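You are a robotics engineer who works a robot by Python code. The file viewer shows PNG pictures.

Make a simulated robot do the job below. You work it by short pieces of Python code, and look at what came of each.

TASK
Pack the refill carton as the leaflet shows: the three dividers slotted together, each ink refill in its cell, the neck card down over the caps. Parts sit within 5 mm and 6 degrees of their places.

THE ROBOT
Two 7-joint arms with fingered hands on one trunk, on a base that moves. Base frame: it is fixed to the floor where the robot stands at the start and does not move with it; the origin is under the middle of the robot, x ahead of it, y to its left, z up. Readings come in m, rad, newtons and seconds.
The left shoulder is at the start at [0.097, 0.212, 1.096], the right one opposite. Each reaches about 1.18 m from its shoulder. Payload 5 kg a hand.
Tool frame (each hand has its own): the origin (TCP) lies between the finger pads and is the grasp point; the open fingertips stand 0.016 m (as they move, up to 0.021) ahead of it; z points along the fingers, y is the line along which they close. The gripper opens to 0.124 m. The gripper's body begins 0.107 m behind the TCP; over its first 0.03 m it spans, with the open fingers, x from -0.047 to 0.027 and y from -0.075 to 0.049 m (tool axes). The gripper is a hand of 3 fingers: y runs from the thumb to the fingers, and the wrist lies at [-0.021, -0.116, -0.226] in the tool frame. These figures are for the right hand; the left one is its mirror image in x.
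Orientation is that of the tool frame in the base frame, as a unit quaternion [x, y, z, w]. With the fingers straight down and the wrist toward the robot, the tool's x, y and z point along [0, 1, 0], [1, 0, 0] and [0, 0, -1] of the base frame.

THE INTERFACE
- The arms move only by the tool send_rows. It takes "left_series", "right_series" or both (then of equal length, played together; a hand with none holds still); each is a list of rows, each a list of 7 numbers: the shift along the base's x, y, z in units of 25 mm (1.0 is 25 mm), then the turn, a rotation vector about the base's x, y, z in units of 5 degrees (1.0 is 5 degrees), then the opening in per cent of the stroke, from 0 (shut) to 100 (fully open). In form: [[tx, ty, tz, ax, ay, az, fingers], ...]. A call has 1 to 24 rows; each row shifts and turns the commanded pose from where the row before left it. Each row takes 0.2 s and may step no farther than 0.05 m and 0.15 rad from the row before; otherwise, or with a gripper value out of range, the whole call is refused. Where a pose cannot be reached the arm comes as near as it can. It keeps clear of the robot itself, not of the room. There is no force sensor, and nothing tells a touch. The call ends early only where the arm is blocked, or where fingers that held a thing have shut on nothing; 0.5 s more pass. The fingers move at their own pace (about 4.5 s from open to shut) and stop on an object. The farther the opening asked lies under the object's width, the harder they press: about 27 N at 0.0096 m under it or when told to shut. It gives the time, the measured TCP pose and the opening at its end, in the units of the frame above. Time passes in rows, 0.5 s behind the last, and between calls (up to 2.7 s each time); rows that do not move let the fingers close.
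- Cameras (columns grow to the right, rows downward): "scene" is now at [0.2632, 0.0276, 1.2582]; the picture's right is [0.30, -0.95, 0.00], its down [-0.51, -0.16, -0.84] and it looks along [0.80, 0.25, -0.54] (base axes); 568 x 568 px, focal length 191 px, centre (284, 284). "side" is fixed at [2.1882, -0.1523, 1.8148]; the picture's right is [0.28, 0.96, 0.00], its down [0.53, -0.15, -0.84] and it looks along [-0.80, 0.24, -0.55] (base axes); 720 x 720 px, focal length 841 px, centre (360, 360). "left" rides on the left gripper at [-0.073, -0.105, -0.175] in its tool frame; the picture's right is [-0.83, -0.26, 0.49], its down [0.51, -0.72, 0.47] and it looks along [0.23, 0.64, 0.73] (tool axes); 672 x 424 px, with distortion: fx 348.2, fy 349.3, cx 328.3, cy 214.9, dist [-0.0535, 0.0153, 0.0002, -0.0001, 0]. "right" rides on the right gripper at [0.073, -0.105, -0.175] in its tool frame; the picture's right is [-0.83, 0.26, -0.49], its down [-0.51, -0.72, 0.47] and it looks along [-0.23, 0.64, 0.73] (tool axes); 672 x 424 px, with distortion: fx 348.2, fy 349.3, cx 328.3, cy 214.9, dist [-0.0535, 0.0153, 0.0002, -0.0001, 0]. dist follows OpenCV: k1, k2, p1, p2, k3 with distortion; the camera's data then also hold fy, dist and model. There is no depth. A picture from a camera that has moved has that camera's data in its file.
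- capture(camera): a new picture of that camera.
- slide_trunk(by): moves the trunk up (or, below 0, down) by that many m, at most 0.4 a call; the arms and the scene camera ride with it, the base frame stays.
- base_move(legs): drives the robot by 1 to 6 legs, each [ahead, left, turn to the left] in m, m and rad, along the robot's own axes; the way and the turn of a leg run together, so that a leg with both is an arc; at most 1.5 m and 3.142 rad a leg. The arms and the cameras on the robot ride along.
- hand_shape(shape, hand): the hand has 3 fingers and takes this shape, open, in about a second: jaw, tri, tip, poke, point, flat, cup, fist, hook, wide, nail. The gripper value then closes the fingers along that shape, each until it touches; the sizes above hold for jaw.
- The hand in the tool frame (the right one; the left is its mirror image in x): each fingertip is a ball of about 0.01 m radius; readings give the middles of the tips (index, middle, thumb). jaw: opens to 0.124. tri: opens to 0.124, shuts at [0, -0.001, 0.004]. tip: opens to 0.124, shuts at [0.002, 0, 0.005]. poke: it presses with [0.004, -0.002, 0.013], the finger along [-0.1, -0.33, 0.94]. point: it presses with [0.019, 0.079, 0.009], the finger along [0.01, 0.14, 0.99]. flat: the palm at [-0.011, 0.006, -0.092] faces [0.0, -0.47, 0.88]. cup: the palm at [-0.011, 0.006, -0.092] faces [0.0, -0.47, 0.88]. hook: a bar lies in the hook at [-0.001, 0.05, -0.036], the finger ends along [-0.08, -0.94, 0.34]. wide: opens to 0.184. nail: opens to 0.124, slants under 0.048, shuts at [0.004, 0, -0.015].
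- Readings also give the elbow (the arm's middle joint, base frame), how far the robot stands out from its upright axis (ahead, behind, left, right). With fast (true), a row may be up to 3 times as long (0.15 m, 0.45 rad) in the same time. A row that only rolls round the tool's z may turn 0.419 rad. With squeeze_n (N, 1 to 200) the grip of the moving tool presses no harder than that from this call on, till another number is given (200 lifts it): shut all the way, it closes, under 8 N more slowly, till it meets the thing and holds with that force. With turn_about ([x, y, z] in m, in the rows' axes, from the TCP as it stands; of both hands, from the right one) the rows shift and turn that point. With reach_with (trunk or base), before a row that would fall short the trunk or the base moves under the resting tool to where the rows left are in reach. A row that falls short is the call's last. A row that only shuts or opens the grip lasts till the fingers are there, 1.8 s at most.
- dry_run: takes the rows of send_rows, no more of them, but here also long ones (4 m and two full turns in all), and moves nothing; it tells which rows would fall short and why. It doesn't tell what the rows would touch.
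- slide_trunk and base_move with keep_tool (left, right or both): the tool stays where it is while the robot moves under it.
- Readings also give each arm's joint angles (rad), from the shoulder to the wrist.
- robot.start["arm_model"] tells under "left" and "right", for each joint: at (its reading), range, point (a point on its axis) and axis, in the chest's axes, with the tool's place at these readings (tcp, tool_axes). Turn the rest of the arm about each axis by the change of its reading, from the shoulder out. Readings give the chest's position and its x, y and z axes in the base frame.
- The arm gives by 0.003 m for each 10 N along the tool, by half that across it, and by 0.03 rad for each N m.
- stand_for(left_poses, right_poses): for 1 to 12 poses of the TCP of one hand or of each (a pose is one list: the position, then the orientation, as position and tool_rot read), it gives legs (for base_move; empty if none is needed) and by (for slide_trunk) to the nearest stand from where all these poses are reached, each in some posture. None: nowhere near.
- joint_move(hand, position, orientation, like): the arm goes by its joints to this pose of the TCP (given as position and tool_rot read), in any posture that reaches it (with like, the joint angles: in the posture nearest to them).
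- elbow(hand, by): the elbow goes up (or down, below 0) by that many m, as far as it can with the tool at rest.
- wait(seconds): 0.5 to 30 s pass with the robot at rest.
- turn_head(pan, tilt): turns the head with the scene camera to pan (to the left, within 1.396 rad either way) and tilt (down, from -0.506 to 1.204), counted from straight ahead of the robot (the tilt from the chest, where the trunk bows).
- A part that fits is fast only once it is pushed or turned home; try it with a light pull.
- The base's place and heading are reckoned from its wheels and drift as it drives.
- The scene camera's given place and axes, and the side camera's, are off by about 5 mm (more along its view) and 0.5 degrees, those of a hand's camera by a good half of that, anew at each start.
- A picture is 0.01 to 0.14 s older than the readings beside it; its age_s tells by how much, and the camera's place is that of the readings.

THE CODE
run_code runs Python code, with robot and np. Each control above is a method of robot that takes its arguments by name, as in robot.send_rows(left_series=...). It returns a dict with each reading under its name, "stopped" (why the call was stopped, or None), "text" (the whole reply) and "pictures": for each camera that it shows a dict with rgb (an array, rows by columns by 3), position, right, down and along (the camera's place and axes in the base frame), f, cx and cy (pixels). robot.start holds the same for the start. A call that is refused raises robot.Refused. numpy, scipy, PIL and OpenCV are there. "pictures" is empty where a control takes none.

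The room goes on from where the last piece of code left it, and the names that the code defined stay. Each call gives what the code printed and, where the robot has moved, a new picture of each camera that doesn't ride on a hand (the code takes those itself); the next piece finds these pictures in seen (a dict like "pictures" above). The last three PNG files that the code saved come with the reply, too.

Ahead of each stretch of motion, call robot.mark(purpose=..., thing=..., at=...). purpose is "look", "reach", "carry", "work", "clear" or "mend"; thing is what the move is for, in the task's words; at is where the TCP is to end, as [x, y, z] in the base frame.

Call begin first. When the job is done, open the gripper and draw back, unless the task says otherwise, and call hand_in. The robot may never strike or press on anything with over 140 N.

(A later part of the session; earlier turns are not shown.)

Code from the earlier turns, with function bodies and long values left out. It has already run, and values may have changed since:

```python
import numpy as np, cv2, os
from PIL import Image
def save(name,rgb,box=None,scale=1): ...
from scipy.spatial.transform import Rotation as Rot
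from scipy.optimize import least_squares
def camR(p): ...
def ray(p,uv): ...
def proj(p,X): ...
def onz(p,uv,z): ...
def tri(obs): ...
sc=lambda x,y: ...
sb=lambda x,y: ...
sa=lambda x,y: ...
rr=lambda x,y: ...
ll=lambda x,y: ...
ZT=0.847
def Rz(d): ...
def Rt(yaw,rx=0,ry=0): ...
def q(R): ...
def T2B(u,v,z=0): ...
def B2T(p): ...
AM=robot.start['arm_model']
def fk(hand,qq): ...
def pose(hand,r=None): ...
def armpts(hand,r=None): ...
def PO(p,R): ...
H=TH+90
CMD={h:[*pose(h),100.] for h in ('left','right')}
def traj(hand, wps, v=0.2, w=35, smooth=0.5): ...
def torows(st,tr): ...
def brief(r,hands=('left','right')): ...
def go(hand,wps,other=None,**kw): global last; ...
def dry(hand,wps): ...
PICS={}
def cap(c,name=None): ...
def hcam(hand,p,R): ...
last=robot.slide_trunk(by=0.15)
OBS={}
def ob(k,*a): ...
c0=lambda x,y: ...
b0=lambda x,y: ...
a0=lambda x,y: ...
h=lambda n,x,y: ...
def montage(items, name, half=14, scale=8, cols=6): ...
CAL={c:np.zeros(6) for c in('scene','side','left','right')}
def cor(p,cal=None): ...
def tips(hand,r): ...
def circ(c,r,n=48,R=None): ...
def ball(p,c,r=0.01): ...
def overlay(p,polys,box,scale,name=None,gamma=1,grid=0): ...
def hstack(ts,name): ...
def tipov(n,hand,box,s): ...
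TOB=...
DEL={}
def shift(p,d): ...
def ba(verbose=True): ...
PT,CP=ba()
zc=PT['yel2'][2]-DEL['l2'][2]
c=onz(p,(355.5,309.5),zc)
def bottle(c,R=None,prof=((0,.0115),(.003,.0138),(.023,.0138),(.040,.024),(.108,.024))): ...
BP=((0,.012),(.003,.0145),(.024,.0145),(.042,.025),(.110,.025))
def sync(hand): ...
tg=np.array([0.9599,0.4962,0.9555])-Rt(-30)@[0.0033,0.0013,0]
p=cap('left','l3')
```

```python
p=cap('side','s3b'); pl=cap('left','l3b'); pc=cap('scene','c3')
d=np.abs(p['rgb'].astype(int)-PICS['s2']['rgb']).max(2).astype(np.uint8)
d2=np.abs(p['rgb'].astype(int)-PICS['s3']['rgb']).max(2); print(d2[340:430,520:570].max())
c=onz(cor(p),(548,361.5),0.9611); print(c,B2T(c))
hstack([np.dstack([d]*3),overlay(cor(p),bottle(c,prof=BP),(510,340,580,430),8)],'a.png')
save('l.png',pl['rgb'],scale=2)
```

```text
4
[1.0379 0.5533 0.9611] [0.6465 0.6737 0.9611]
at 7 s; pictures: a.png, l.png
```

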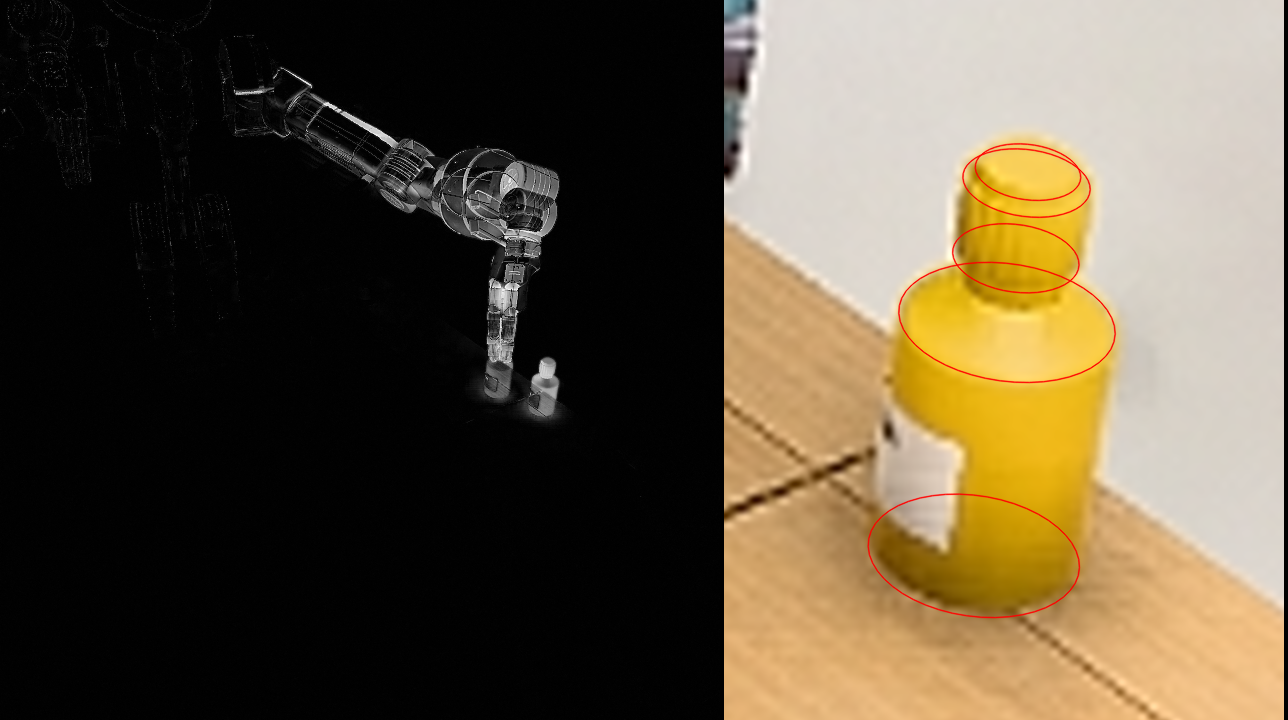

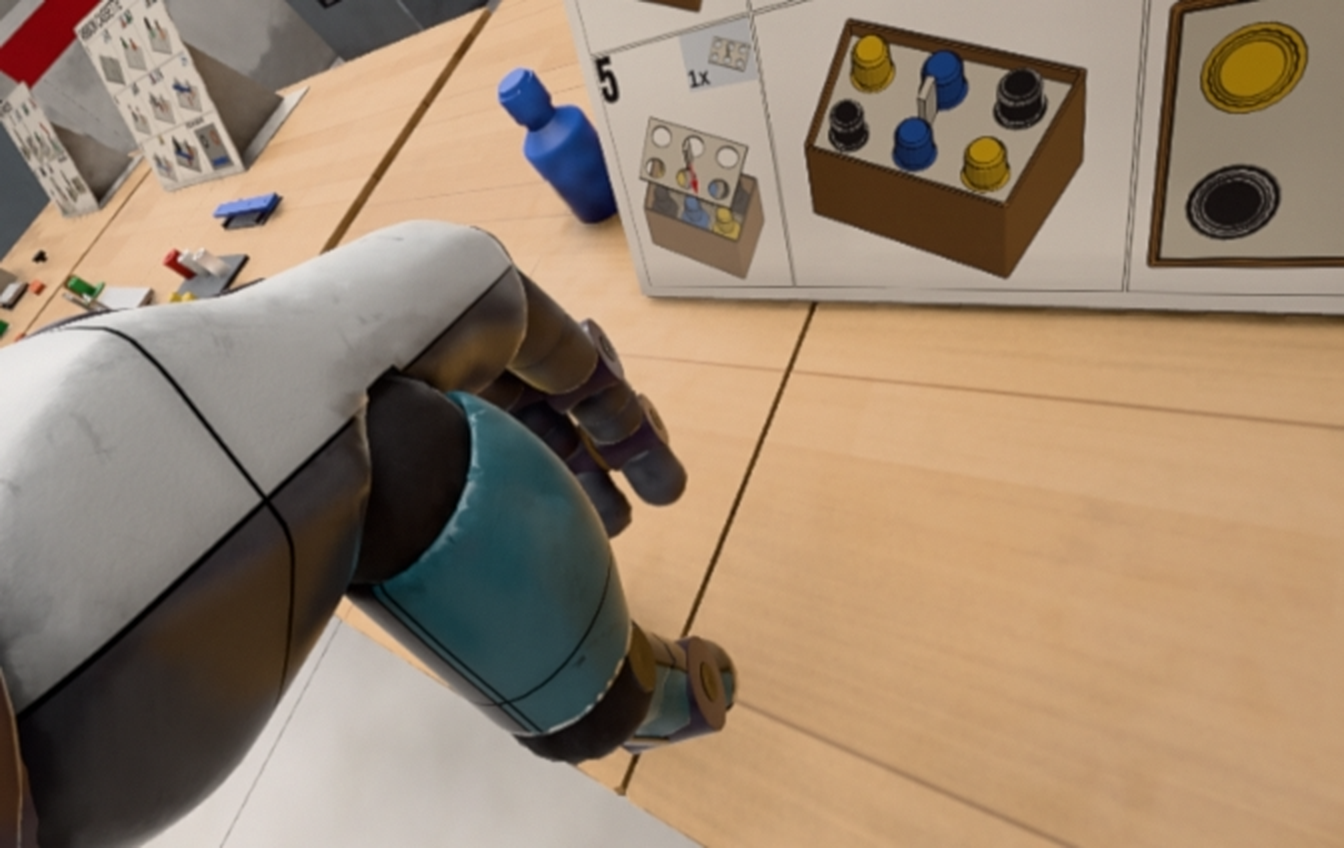

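```python
c=onz(cor(PICS['s3b']),(547.8,361.0),0.9611); print(c)
for y in(-30,-15,0,15):
    print(y); dry('left',[dict(p=[0.99,0.52,1.0],R=Rt((y-30)/2)),dict(p=[c[0],c[1],1.0],R=Rt(y)),dict(p=[c[0],c[1],0.955])])
```

```text
[1.0363 0.5538 0.9611]
-30
left hand would fall short: row 2, 3 (row 2: the arm is stretched; short by 0.048 m and 0.0 rad; no clear posture reaches the last pose from here; it does with the base 0.071 m ahead and 0.071 to the left and the trunk moved by -0.15; with reach_with the robot looks for a place from which the rows are in reach)
left fingertips at the last pose, as now bent (base frame): [[1.062, 0.529, 0.952], [1.074, 0.549, 0.952], [1.008, 0.57, 0.953]]
-15
left hand would fall short: row 2, 3 (row 2: the arm is stretched; short by 0.027 m and 0.052 rad; the last pose is in reach with the trunk moved by -0.2 m; with reach_with the robot looks for a place from which the rows are in reach)
left fingertips at the last pose, as now bent (base frame): [[1.067, 0.537, 0.952], [1.074, 0.559, 0.952], [1.004, 0.562, 0.953]]
0
left hand would fall short: row 3 (row 3: the arm is stretched; short by 0.012 m and 0.0 rad; the last pose is in reach with the trunk moved by -0.05 m; with reach_with the robot looks for a place from which the rows are in reach)
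left fingertips at the last pose, as now bent (base frame): [[1.07, 0.545, 0.952], [1.071, 0.568, 0.952], [1.003, 0.553, 0.953]]
15
every row is in reach
left fingertips at the last pose, as now bent (base frame): [[1.071, 0.554, 0.952], [1.066, 0.576, 0.952], [1.004, 0.544, 0.953]]
at 7 s; pictures: scene, side
```

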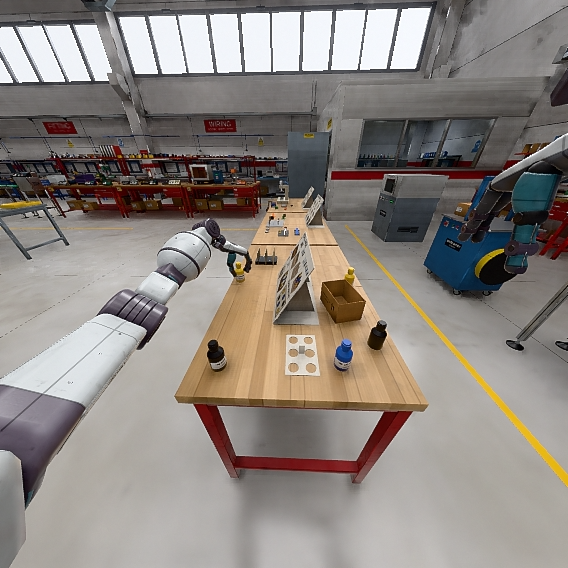

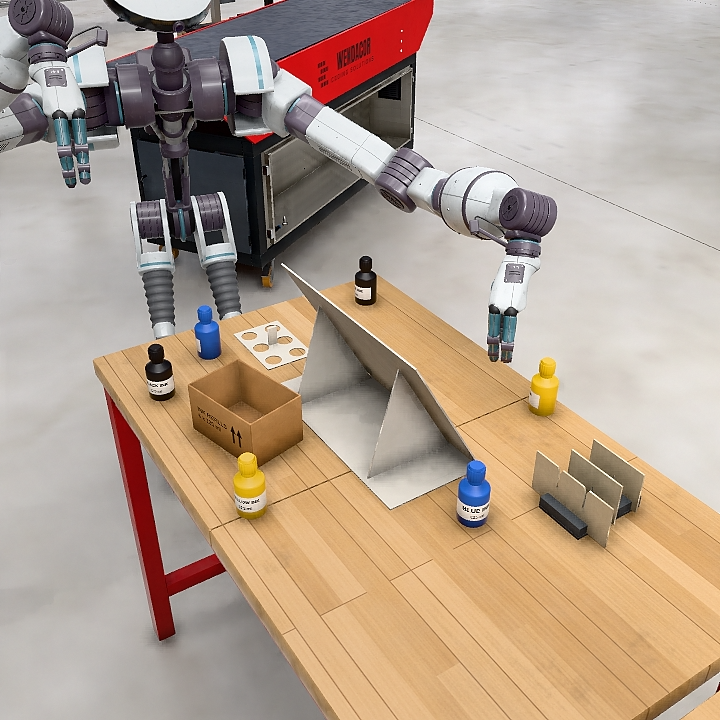

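```python
robot.mark(purpose="reach",thing="far yellow ink refill (at its new place)",at=[1.036,0.551,0.955])
tg=np.array([c[0],c[1],0.9555])-Rt(22)@[0.0033,0.0013,0]
go('left',[dict(p=[0.965,0.50,1.0],R=Rt(-12),g=44),dict(p=tg+[0,0,0.04],R=Rt(22)),dict(p=tg+[0,0,0.032])],v=0.15)
p=cap('left','l4'); cap('side','s4'); print(last['left_fingertips'])
hstack([overlay(cor(p),bottle(c,prof=BP),(290,220,440,370),6,gamma=0.8),tipov('s4','left',(515,320,580,420),8)],'a.png')
save('l.png',p['rgb'],scale=2)
```

```text
rows 11
t 9.6 stopped None
left [1.036  0.5482 0.9868] err mm [-0.3 -2.  -0.7] deg [0.06 0.1  0.02] open 0.0534 q [1.785, 0.511, -0.618, 0.541, 0.59, -1.121, 0.241] elbow [0.4921, 0.4285, 1.1604]
[[-0.0083, 0.0361, 0.0055], [0.0143, 0.0358, 0.0046], [0.0006, -0.0381, 0.003]]
at 10 s; pictures: scene, side, a.png, l.png
```

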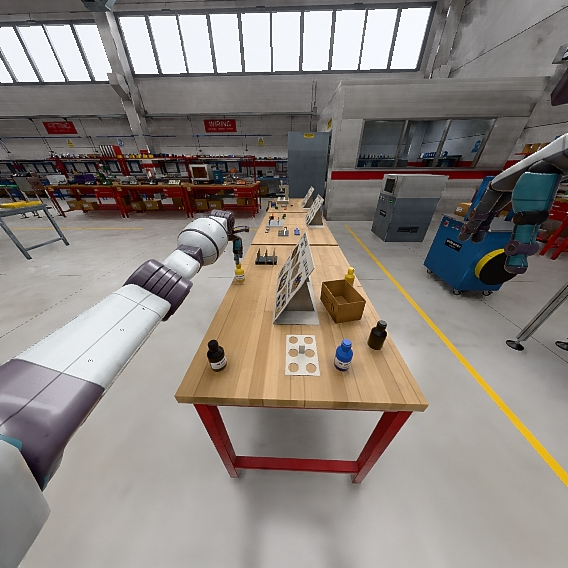

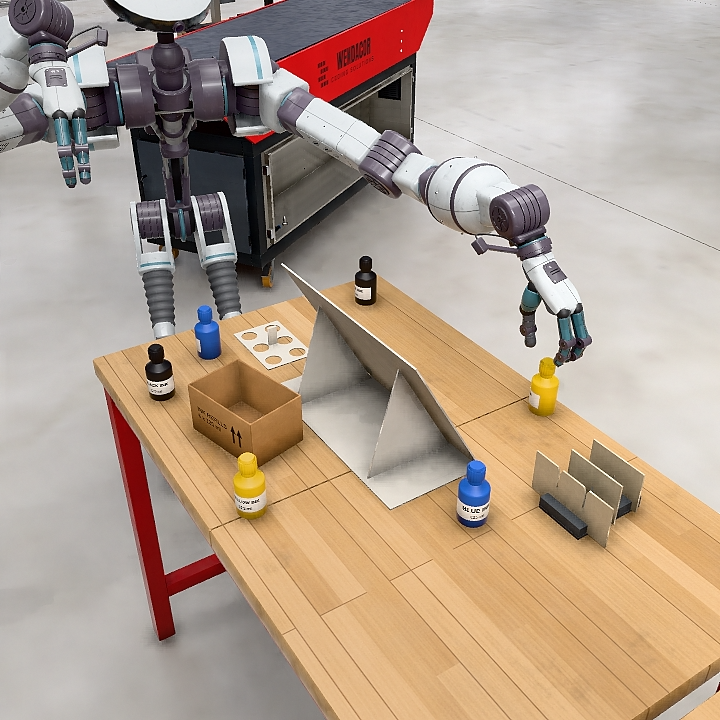

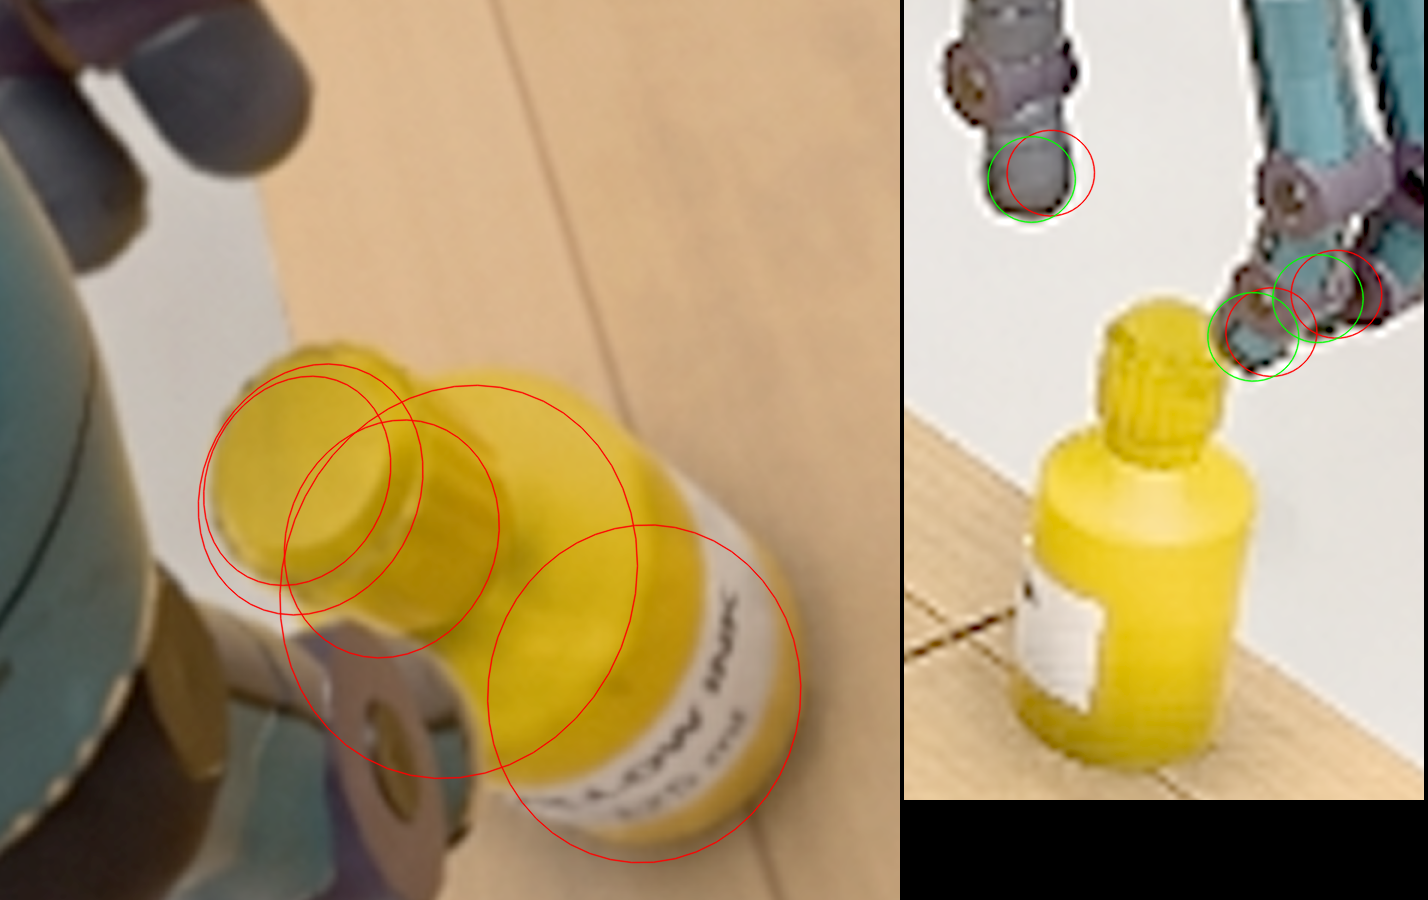

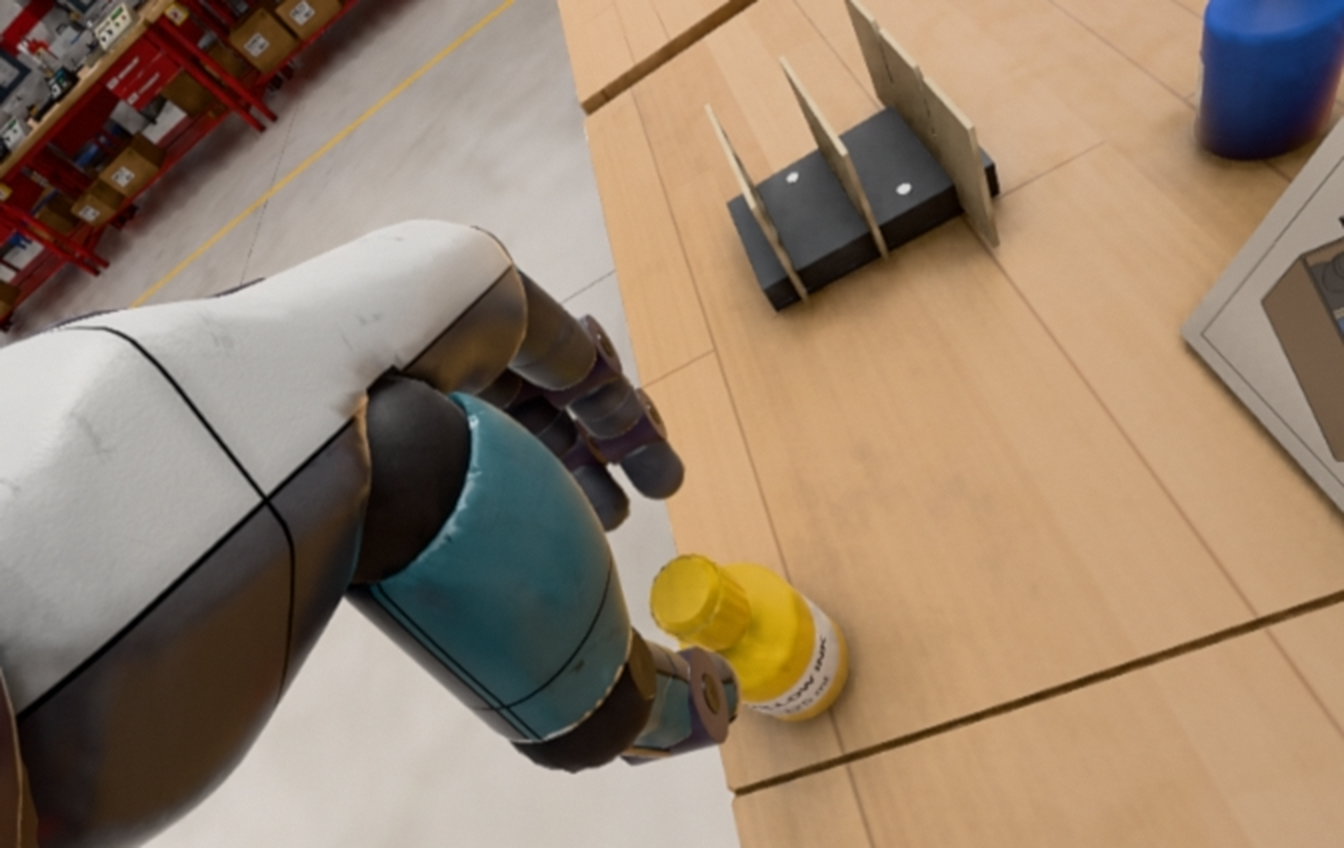

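```python
print(tri([(cor(PICS['l4']),(340.5,295.3)),(cor(PICS['s4']),(547.7,361.0))]))
c=onz(cor(PICS['l4']),(340.5,295.3),0.961); print(c)
sync('left')
tg=np.array([c[0],c[1],0.9555])-Rt(22)@[0.0033,0.0013,0]
go('left',[dict(p=tg+[0,0,0.022]),dict(p=tg,g=36)],v=0.06,smooth=0.3)
p=cap('left','l5'); cap('side','s5'); print(last['left_fingertips'])
hstack([overlay(cor(p),bottle(c,prof=BP),(290,220,440,370),6,gamma=0.8),tipov('s5','left',(515,320,580,420),8)],'a.png')
```

```text
(array([1.0387, 0.552 , 0.9629]), [[-0.1, -0.0], [-0.0, 0.0]])
[1.0393 0.553  0.961 ]
rows 5
t 11.1 stopped None
left [1.0408 0.551  0.9565] err mm [1.4 1.6 1. ] deg [ 0.1  -0.06 -0.14] open 0.0428 q [1.784, 0.485, -0.611, 0.457, 0.586, -1.052, 0.213] elbow [0.497, 0.4167, 1.1572]
[[-0.0084, 0.032, 0.0057], [0.0144, 0.0314, 0.0061], [0.0002, -0.0324, 0.0044]]
at 11 s; pictures: scene, side, a.png
```

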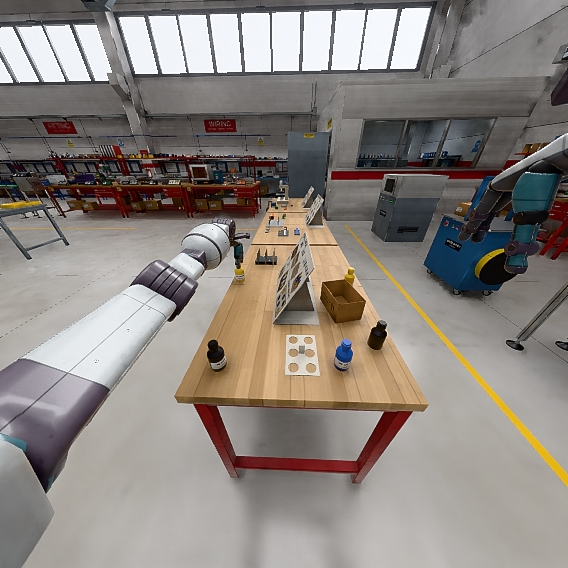

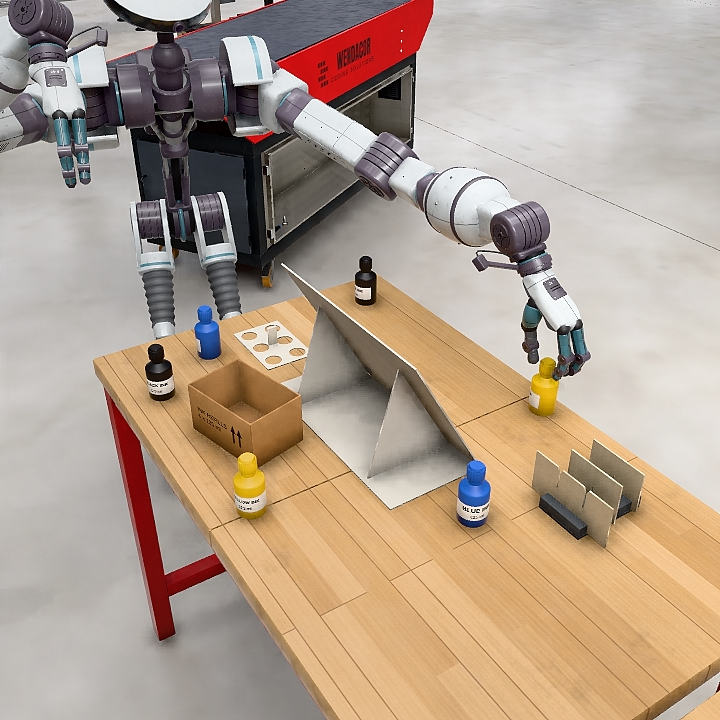

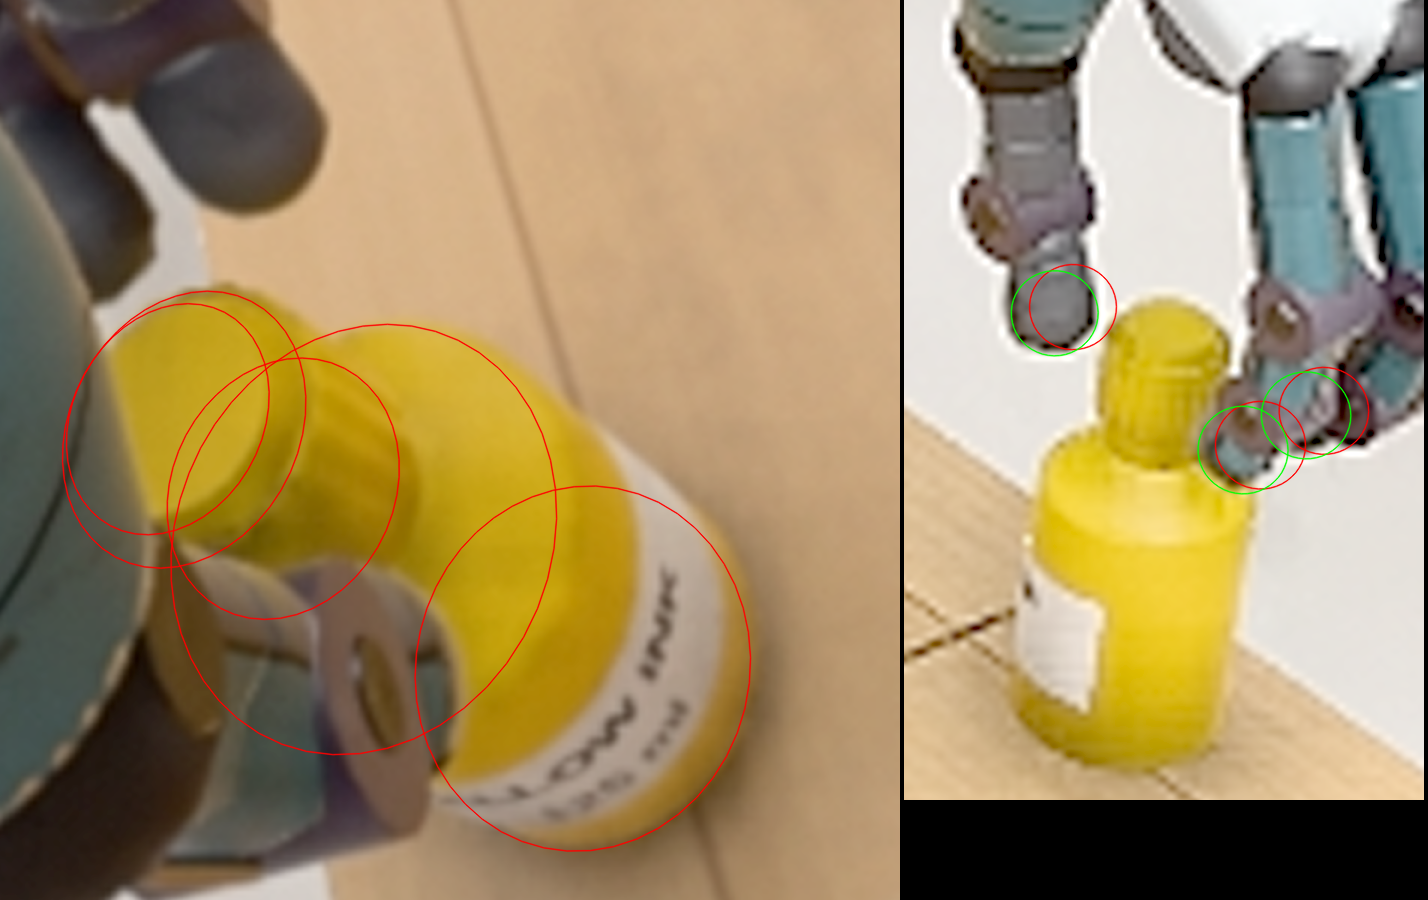

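```python
def grip(hand,g,n=1,**kw):
    global last
    last=robot.send_rows(**{hand+'_series':[[0,0,0,0,0,0,g]]*n},**kw); CMD[hand][2]=g; brief(last,[hand]); print(last[hand+'_fingertips'])
grip('left',0,n=2,squeeze_n=14)
p=cap('left','l6'); cap('side','s6')
hstack([overlay(cor(p),bottle(c,prof=BP),(290,220,440,370),6,gamma=0.8),tipov('s6','left',(515,320,580,420),8)],'a.png')
```

```text
t 12.6 stopped None
left [1.0407 0.5511 0.9565] err mm [1.3 1.7 1. ] deg [ 0.1  -0.06 -0.14] open 0.0196 q [1.784, 0.485, -0.613, 0.457, 0.586, -1.052, 0.213] elbow [0.4955, 0.4173, 1.1572]
[[-0.0091, 0.0175, 0.0048], [0.0164, 0.0198, 0.0055], [-0.0001, -0.0221, 0.0039]]
at 13 s; pictures: scene, side, a.png
```

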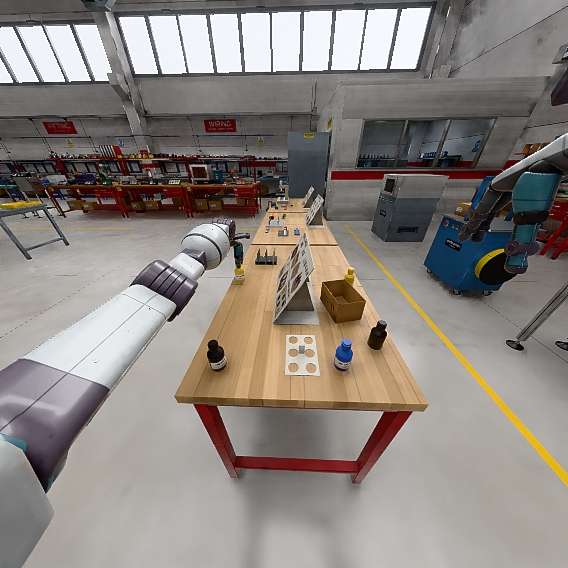

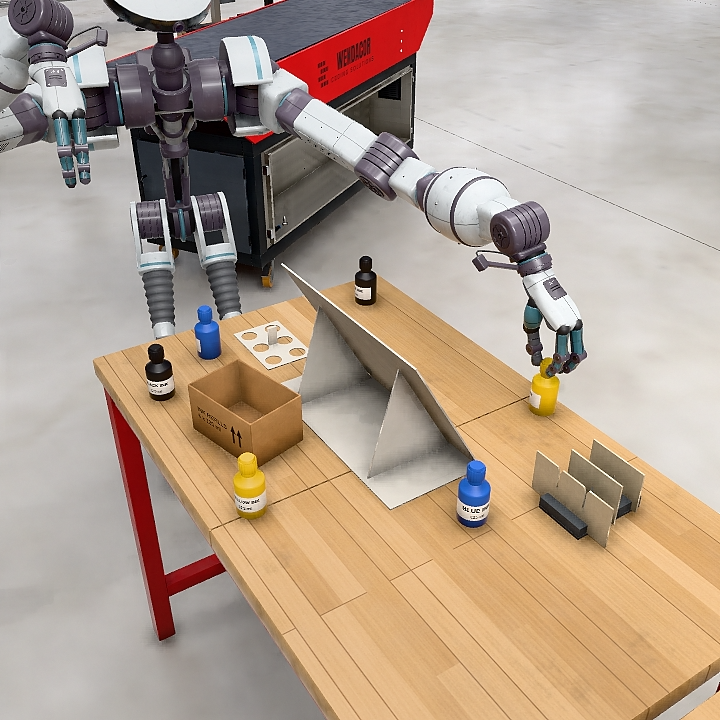

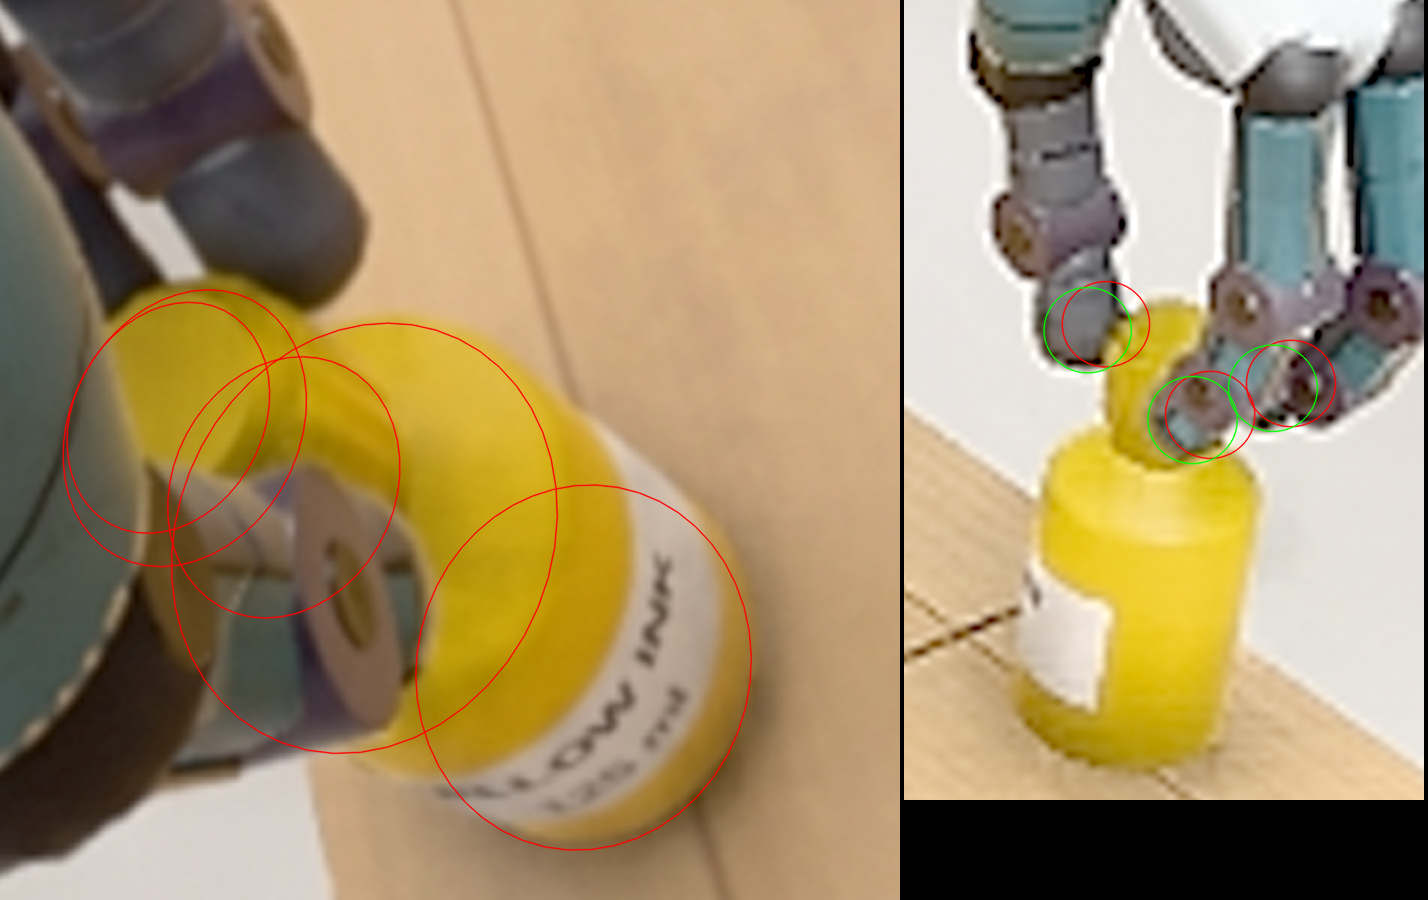

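```python
robot.mark(purpose="carry",thing="far yellow ink refill",at=[0.57,0.38,1.15])
go('left',[dict(p=CMD['left'][0]+[-0.003,-0.002,0.04],v=0.1),dict(p=[0.90,0.49,1.10],R=Rt(10)),dict(p=[0.58,0.38,1.15],R=Rt(-20))],v=0.2)
p=cap('left','l7'); cap('side','s7'); print(last['left_fingertips'])
hstack([overlay(PICS['l6'],[],(290,220,440,370),5,gamma=0.8),overlay(p,[],(290,220,440,370),5,gamma=0.8)],'a.png')
path=[(0,0),(0,-.27)]+[(0.6-0.6*np.cos(a),-0.27-0.6*np.sin(a)) for a in np.radians([25,50,75,106])]+[tuple(T2B(.5,-.41)[:2])]
pl=[circ([x,y,0],0.36) for x,y in path]
pc=cap('scene','c7')
hstack([overlay(cor(PICS['s7']),pl,(0,0,720,720),1),overlay(cor(pc),pl[3:],(0,0,568,568),1.27)],'b.png')
```

```text
rows 18
t 16.8 stopped None
left [0.5797 0.3829 1.1513] err mm [-0.3  2.9  1.3] deg [-0.03 -0.16  0.21] open 0.0196 q [1.052, 1.286, -0.094, 2.189, 1.429, -1.51, 0.339] elbow [0.175, 0.6681, 1.1459]
[[-0.0091, 0.0175, 0.0048], [0.0151, 0.0203, 0.005], [-0.0001, -0.0221, 0.0039]]
at 17 s; pictures: scene, side, a.png, b.png
```

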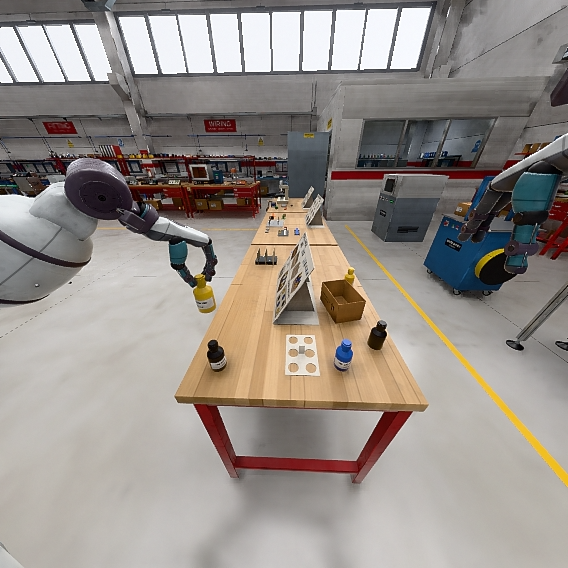

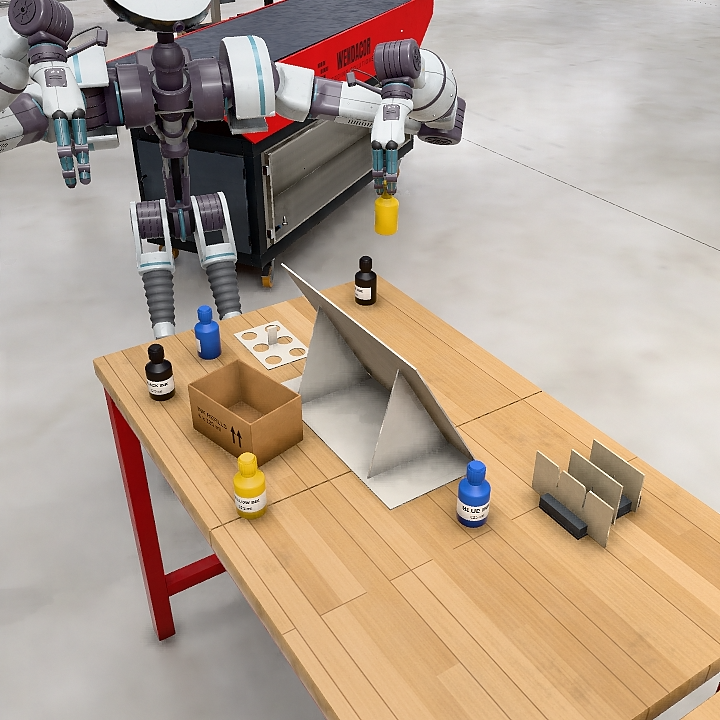

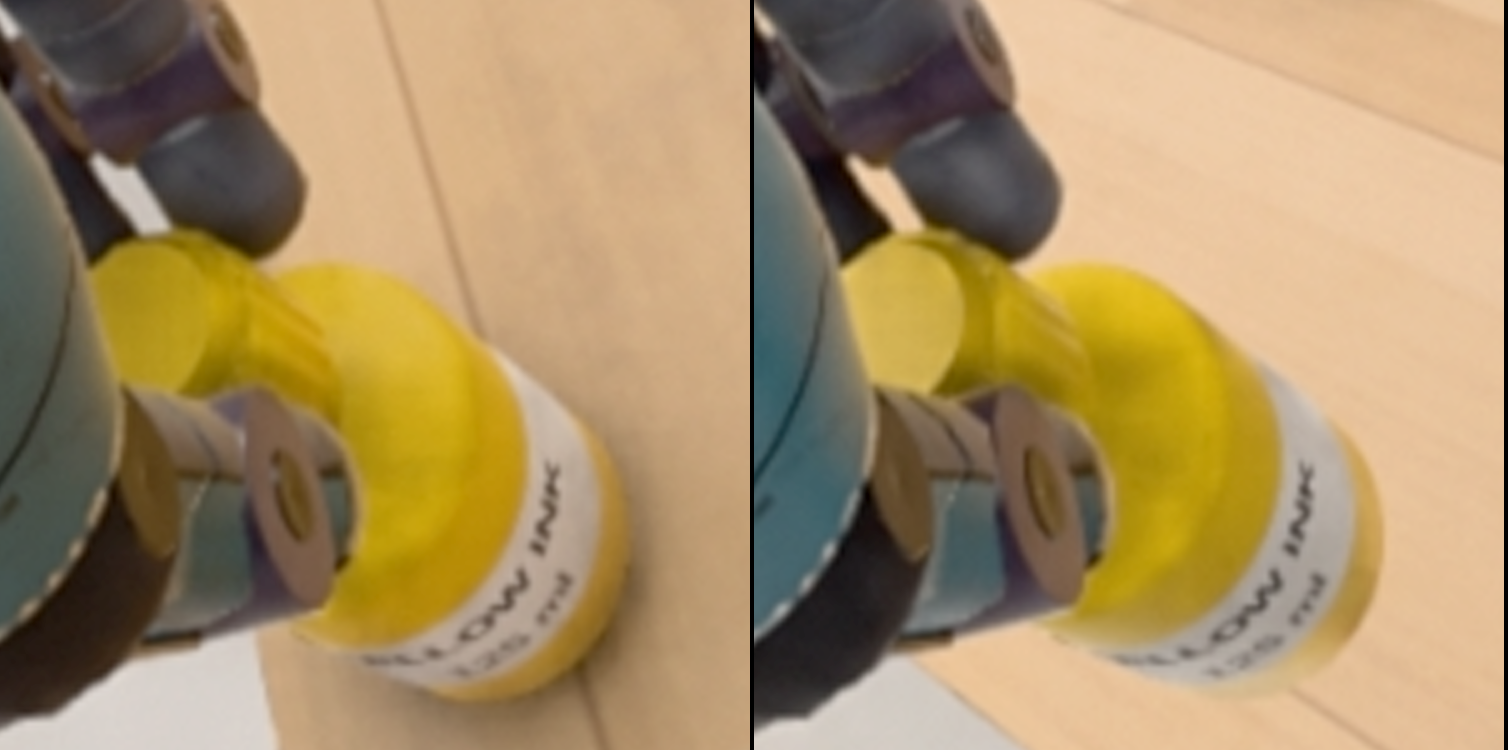

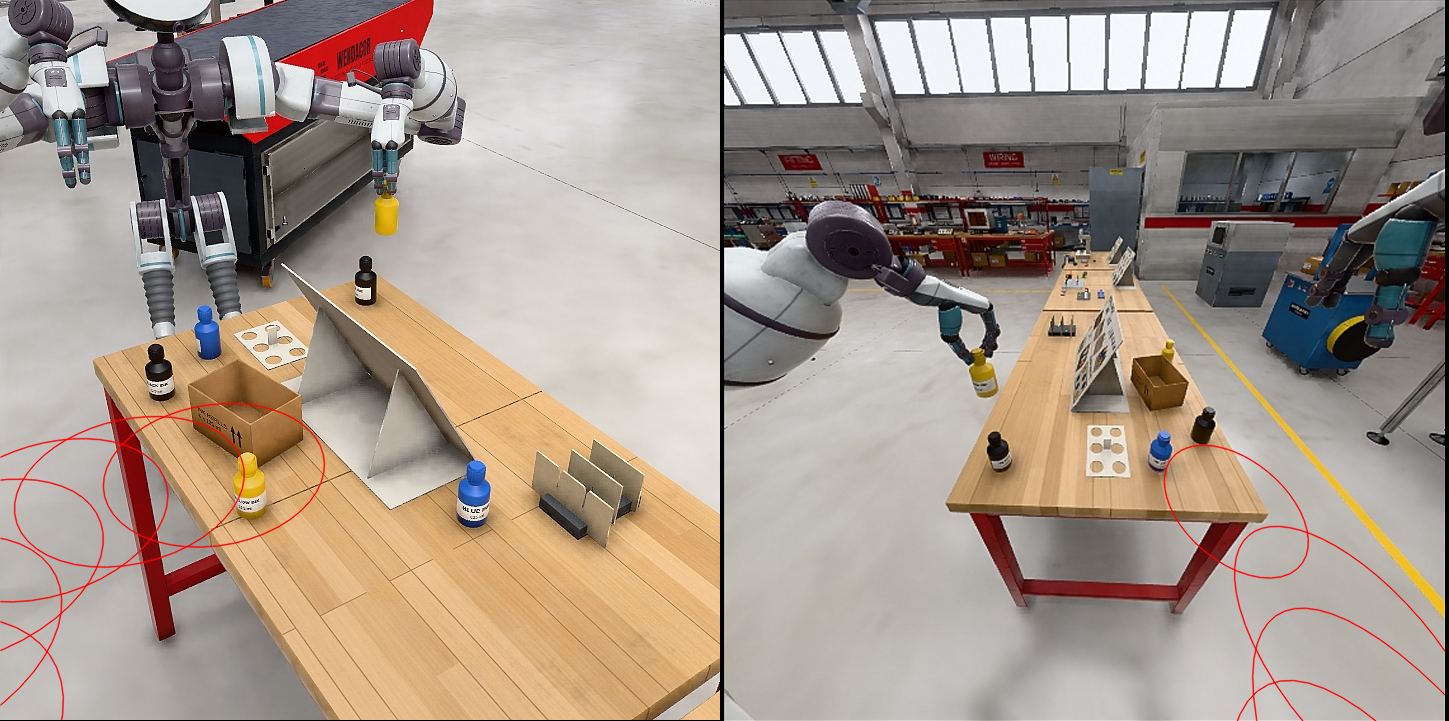

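```python
robot.mark(purpose="look",thing="floor on the way to the carton's side of the table",at=[0.58,0.38,1.15])
last=robot.turn_head(pan=-0.6,tilt=0.6)
def ikfam(hand,p,R,base,chest=(0.0545,1.25,27.1),n=12):
    Cc=Rz(base[2])@Rot.from_euler('y',chest[2],degrees=True).as_matrix(); c=np.array([base[0],base[1],0])+Rz(base[2])@[chest[0],0,chest[1]]
    lo,hi=np.array(AM[hand]['range']).T; q0=np.array(last[hand+'_joint angles']); mid=(lo+hi)/2
    def f(qq):
        pp,RR,pts=fk(hand,qq)
        return np.r_[(Cc@pp+c-p)*300,Rot.from_matrix(Cc@RR@R.T).as_rotvec()*100,0.3*((qq-mid)/(hi-lo)*2)**3]
    s=least_squares(f,np.clip(q0,lo+.01,hi-.01),bounds=(lo,hi)); pts=fk(hand,s.x)[2]@Cc.T+c
    return s.x.round(2),round(np.abs(s.fun[:6]).max(),2),B2T(pts[3]).round(2),B2T(pts[5]).round(2)
st=[*T2B(.5,-.41)[:2],H]; print(st)
for nm,hd,u,v,z,y in [('s2','right',.883,.607,.925,0),('long in','right',.407,.164,.925,13),('long hi','right',.407,.164,1.06,13),('sh in','right',.38,.16,.925,103),('sh hi','right',.43,.17,1.06,103),('sh in-','right',.38,.16,.925,-77),('sh hi-','right',.43,.17,1.06,-77),('blk2','left',.105,.625,.955,0),('cell','left',.35,.18,1.08,-47),('card','left',.407,.164,1.0,-77)]:
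    print(nm,*ikfam(hd,T2B(u,v,z),Rt(H+y),st))
```

```text
[np.float64(1.1995331963145555), np.float64(-0.528224858107932), 106.2]
s2 [ 1.96  0.67 -1.62  0.92 -1.77  0.83 -2.79] 0.0 [0.98 0.06 1.2 ] [0.9  0.49 1.15]
long in [ 2.08  0.44 -1.83  2.21 -2.35  1.39 -1.46] 0.0 [0.88 0.11 1.25] [0.45 0.06 1.15]
long hi [ 2.27  0.46 -1.68  2.22 -2.07  1.44 -1.54] 0.0 [0.89 0.1  1.34] [0.45 0.06 1.29]
sh in [ 2.67  0.08 -2.57  1.9  -2.75 -0.38 -1.87] 0.0 [0.73 0.07 1.5 ] [0.49 0.21 1.15]
sh hi [ 2.9   0.2  -2.57  1.94 -2.86 -0.57 -1.7 ] 1.44 [ 0.79 -0.    1.58] [0.54 0.21 1.28]
sh in- [ 2.33 -0.03 -2.03  1.78 -1.43  1.71 -0.09] 0.0 [0.66 0.12 1.36] [0.27 0.11 1.15]
sh hi- [ 2.55  0.1  -1.97  1.87 -1.29  1.76 -0.21] 0.0 [0.73 0.09 1.46] [0.32 0.12 1.29]
blk2 [ 1.76  0.57 -1.    0.81  1.01 -1.06  0.16] 0.0 [0.05 0.07 1.14] [0.08 0.51 1.18]
cell [ 1.83  1.1  -1.16  2.26  1.43 -1.19  0.33] 0.0 [-0.12 -0.1   1.2 ] [0.25 0.12 1.31]
card [ 1.67  0.98 -1.17  2.16  1.59 -1.13 -0.23] 0.0 [-0.09 -0.06  1.15] [0.29 0.16 1.23]
at 18 s; pictures: scene, side
```

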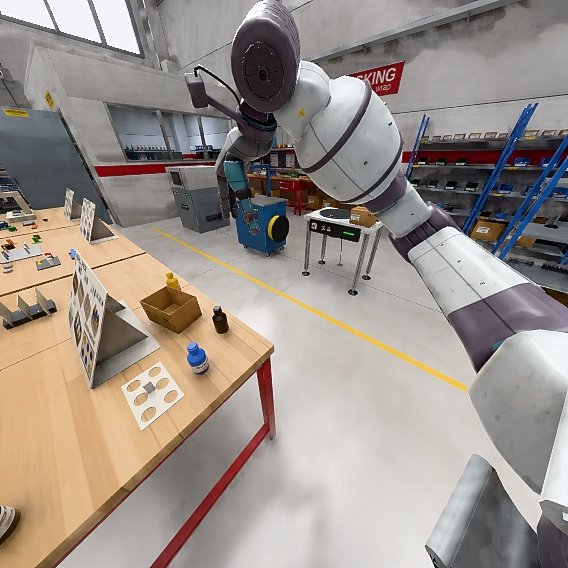

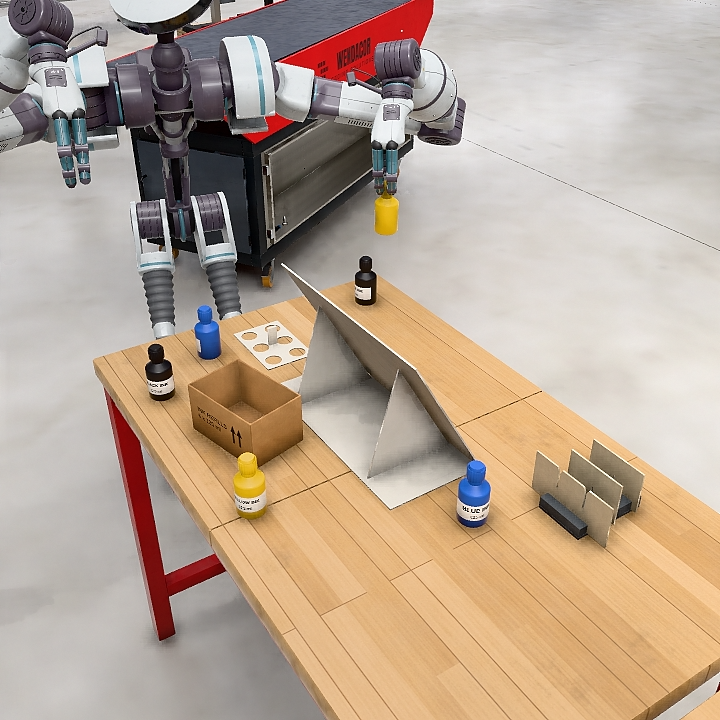

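```python
robot.mark(purpose="carry",thing="far yellow ink refill, to the carton's side of the table",at=[*T2B(.12,.17)[:2],1.15])
a=np.radians(H)-0.001
e=np.array([-0.0035+0.6-0.6*np.cos(a),-0.25-0.6*np.sin(a),0]); d=Rz(-H)@(T2B(.5,-.41)-e); print(d)
last=robot.base_move(legs=[[0,-0.25,0],[0,-0.6*a,a],[d[0],d[1],0]]); print(last['text'])
cap('left','l8');cap('right','r8');cap('scene','c8');cap('side','s8')
save('l.png',PICS['l8']['rgb'],scale=2);save('r.png',PICS['r8']['rgb'],scale=2)
```

```text
[ 0.1646 -0.5021  0.    ]
t: 34.9
left_position: [0.6668, -0.0739, 1.153]
left_tool_rot: [0.03, 1.0, -0.001, 0.0]
left_opening: 0.0182
left_shape: jaw
left_fingertips: [[-0.0085, 0.0156, 0.0046], [0.016, 0.0196, 0.0039], [-0.0001, -0.0221, 0.0039]]
left_joint angles: [1.061, 1.283, -0.101, 2.187, 1.431, -1.515, 0.339]
left_elbow: [0.5026, -0.5416, 1.1473]
right_position: [1.2242, 0.1578, 1.2856]
right_tool_rot: [-0.142, 0.99, 0.0, 0.001]
right_opening: 0.1235
right_shape: jaw
right_fingertips: [[0.0087, 0.071, 0.0037], [-0.0157, 0.0723, 0.0055], [-0.001, -0.072, 0.0026]]
right_joint angles: [1.988, 0.894, -0.84, 2.07, -1.88, 1.89, -2.175]
right_elbow: [1.6297, 0.0143, 1.2477]
trunk travel left (down, up): [-0.435, 0.128]
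robot x, y, heading: [1.1944, -0.5184, 1.856]
stands out: [0.741, 0.26, 0.76, 0.663]
chest position: [1.1812, -0.4718, 1.2496]
chest axes: [[-0.251, 0.8546, -0.4546], [-0.9596, -0.2812, 0.0012], [-0.1268, 0.4366, 0.8907]]
head pan, tilt: [-0.599, 0.602]
cut short: leg 2
at 35 s; pictures: scene, side, l.png, r.png
```

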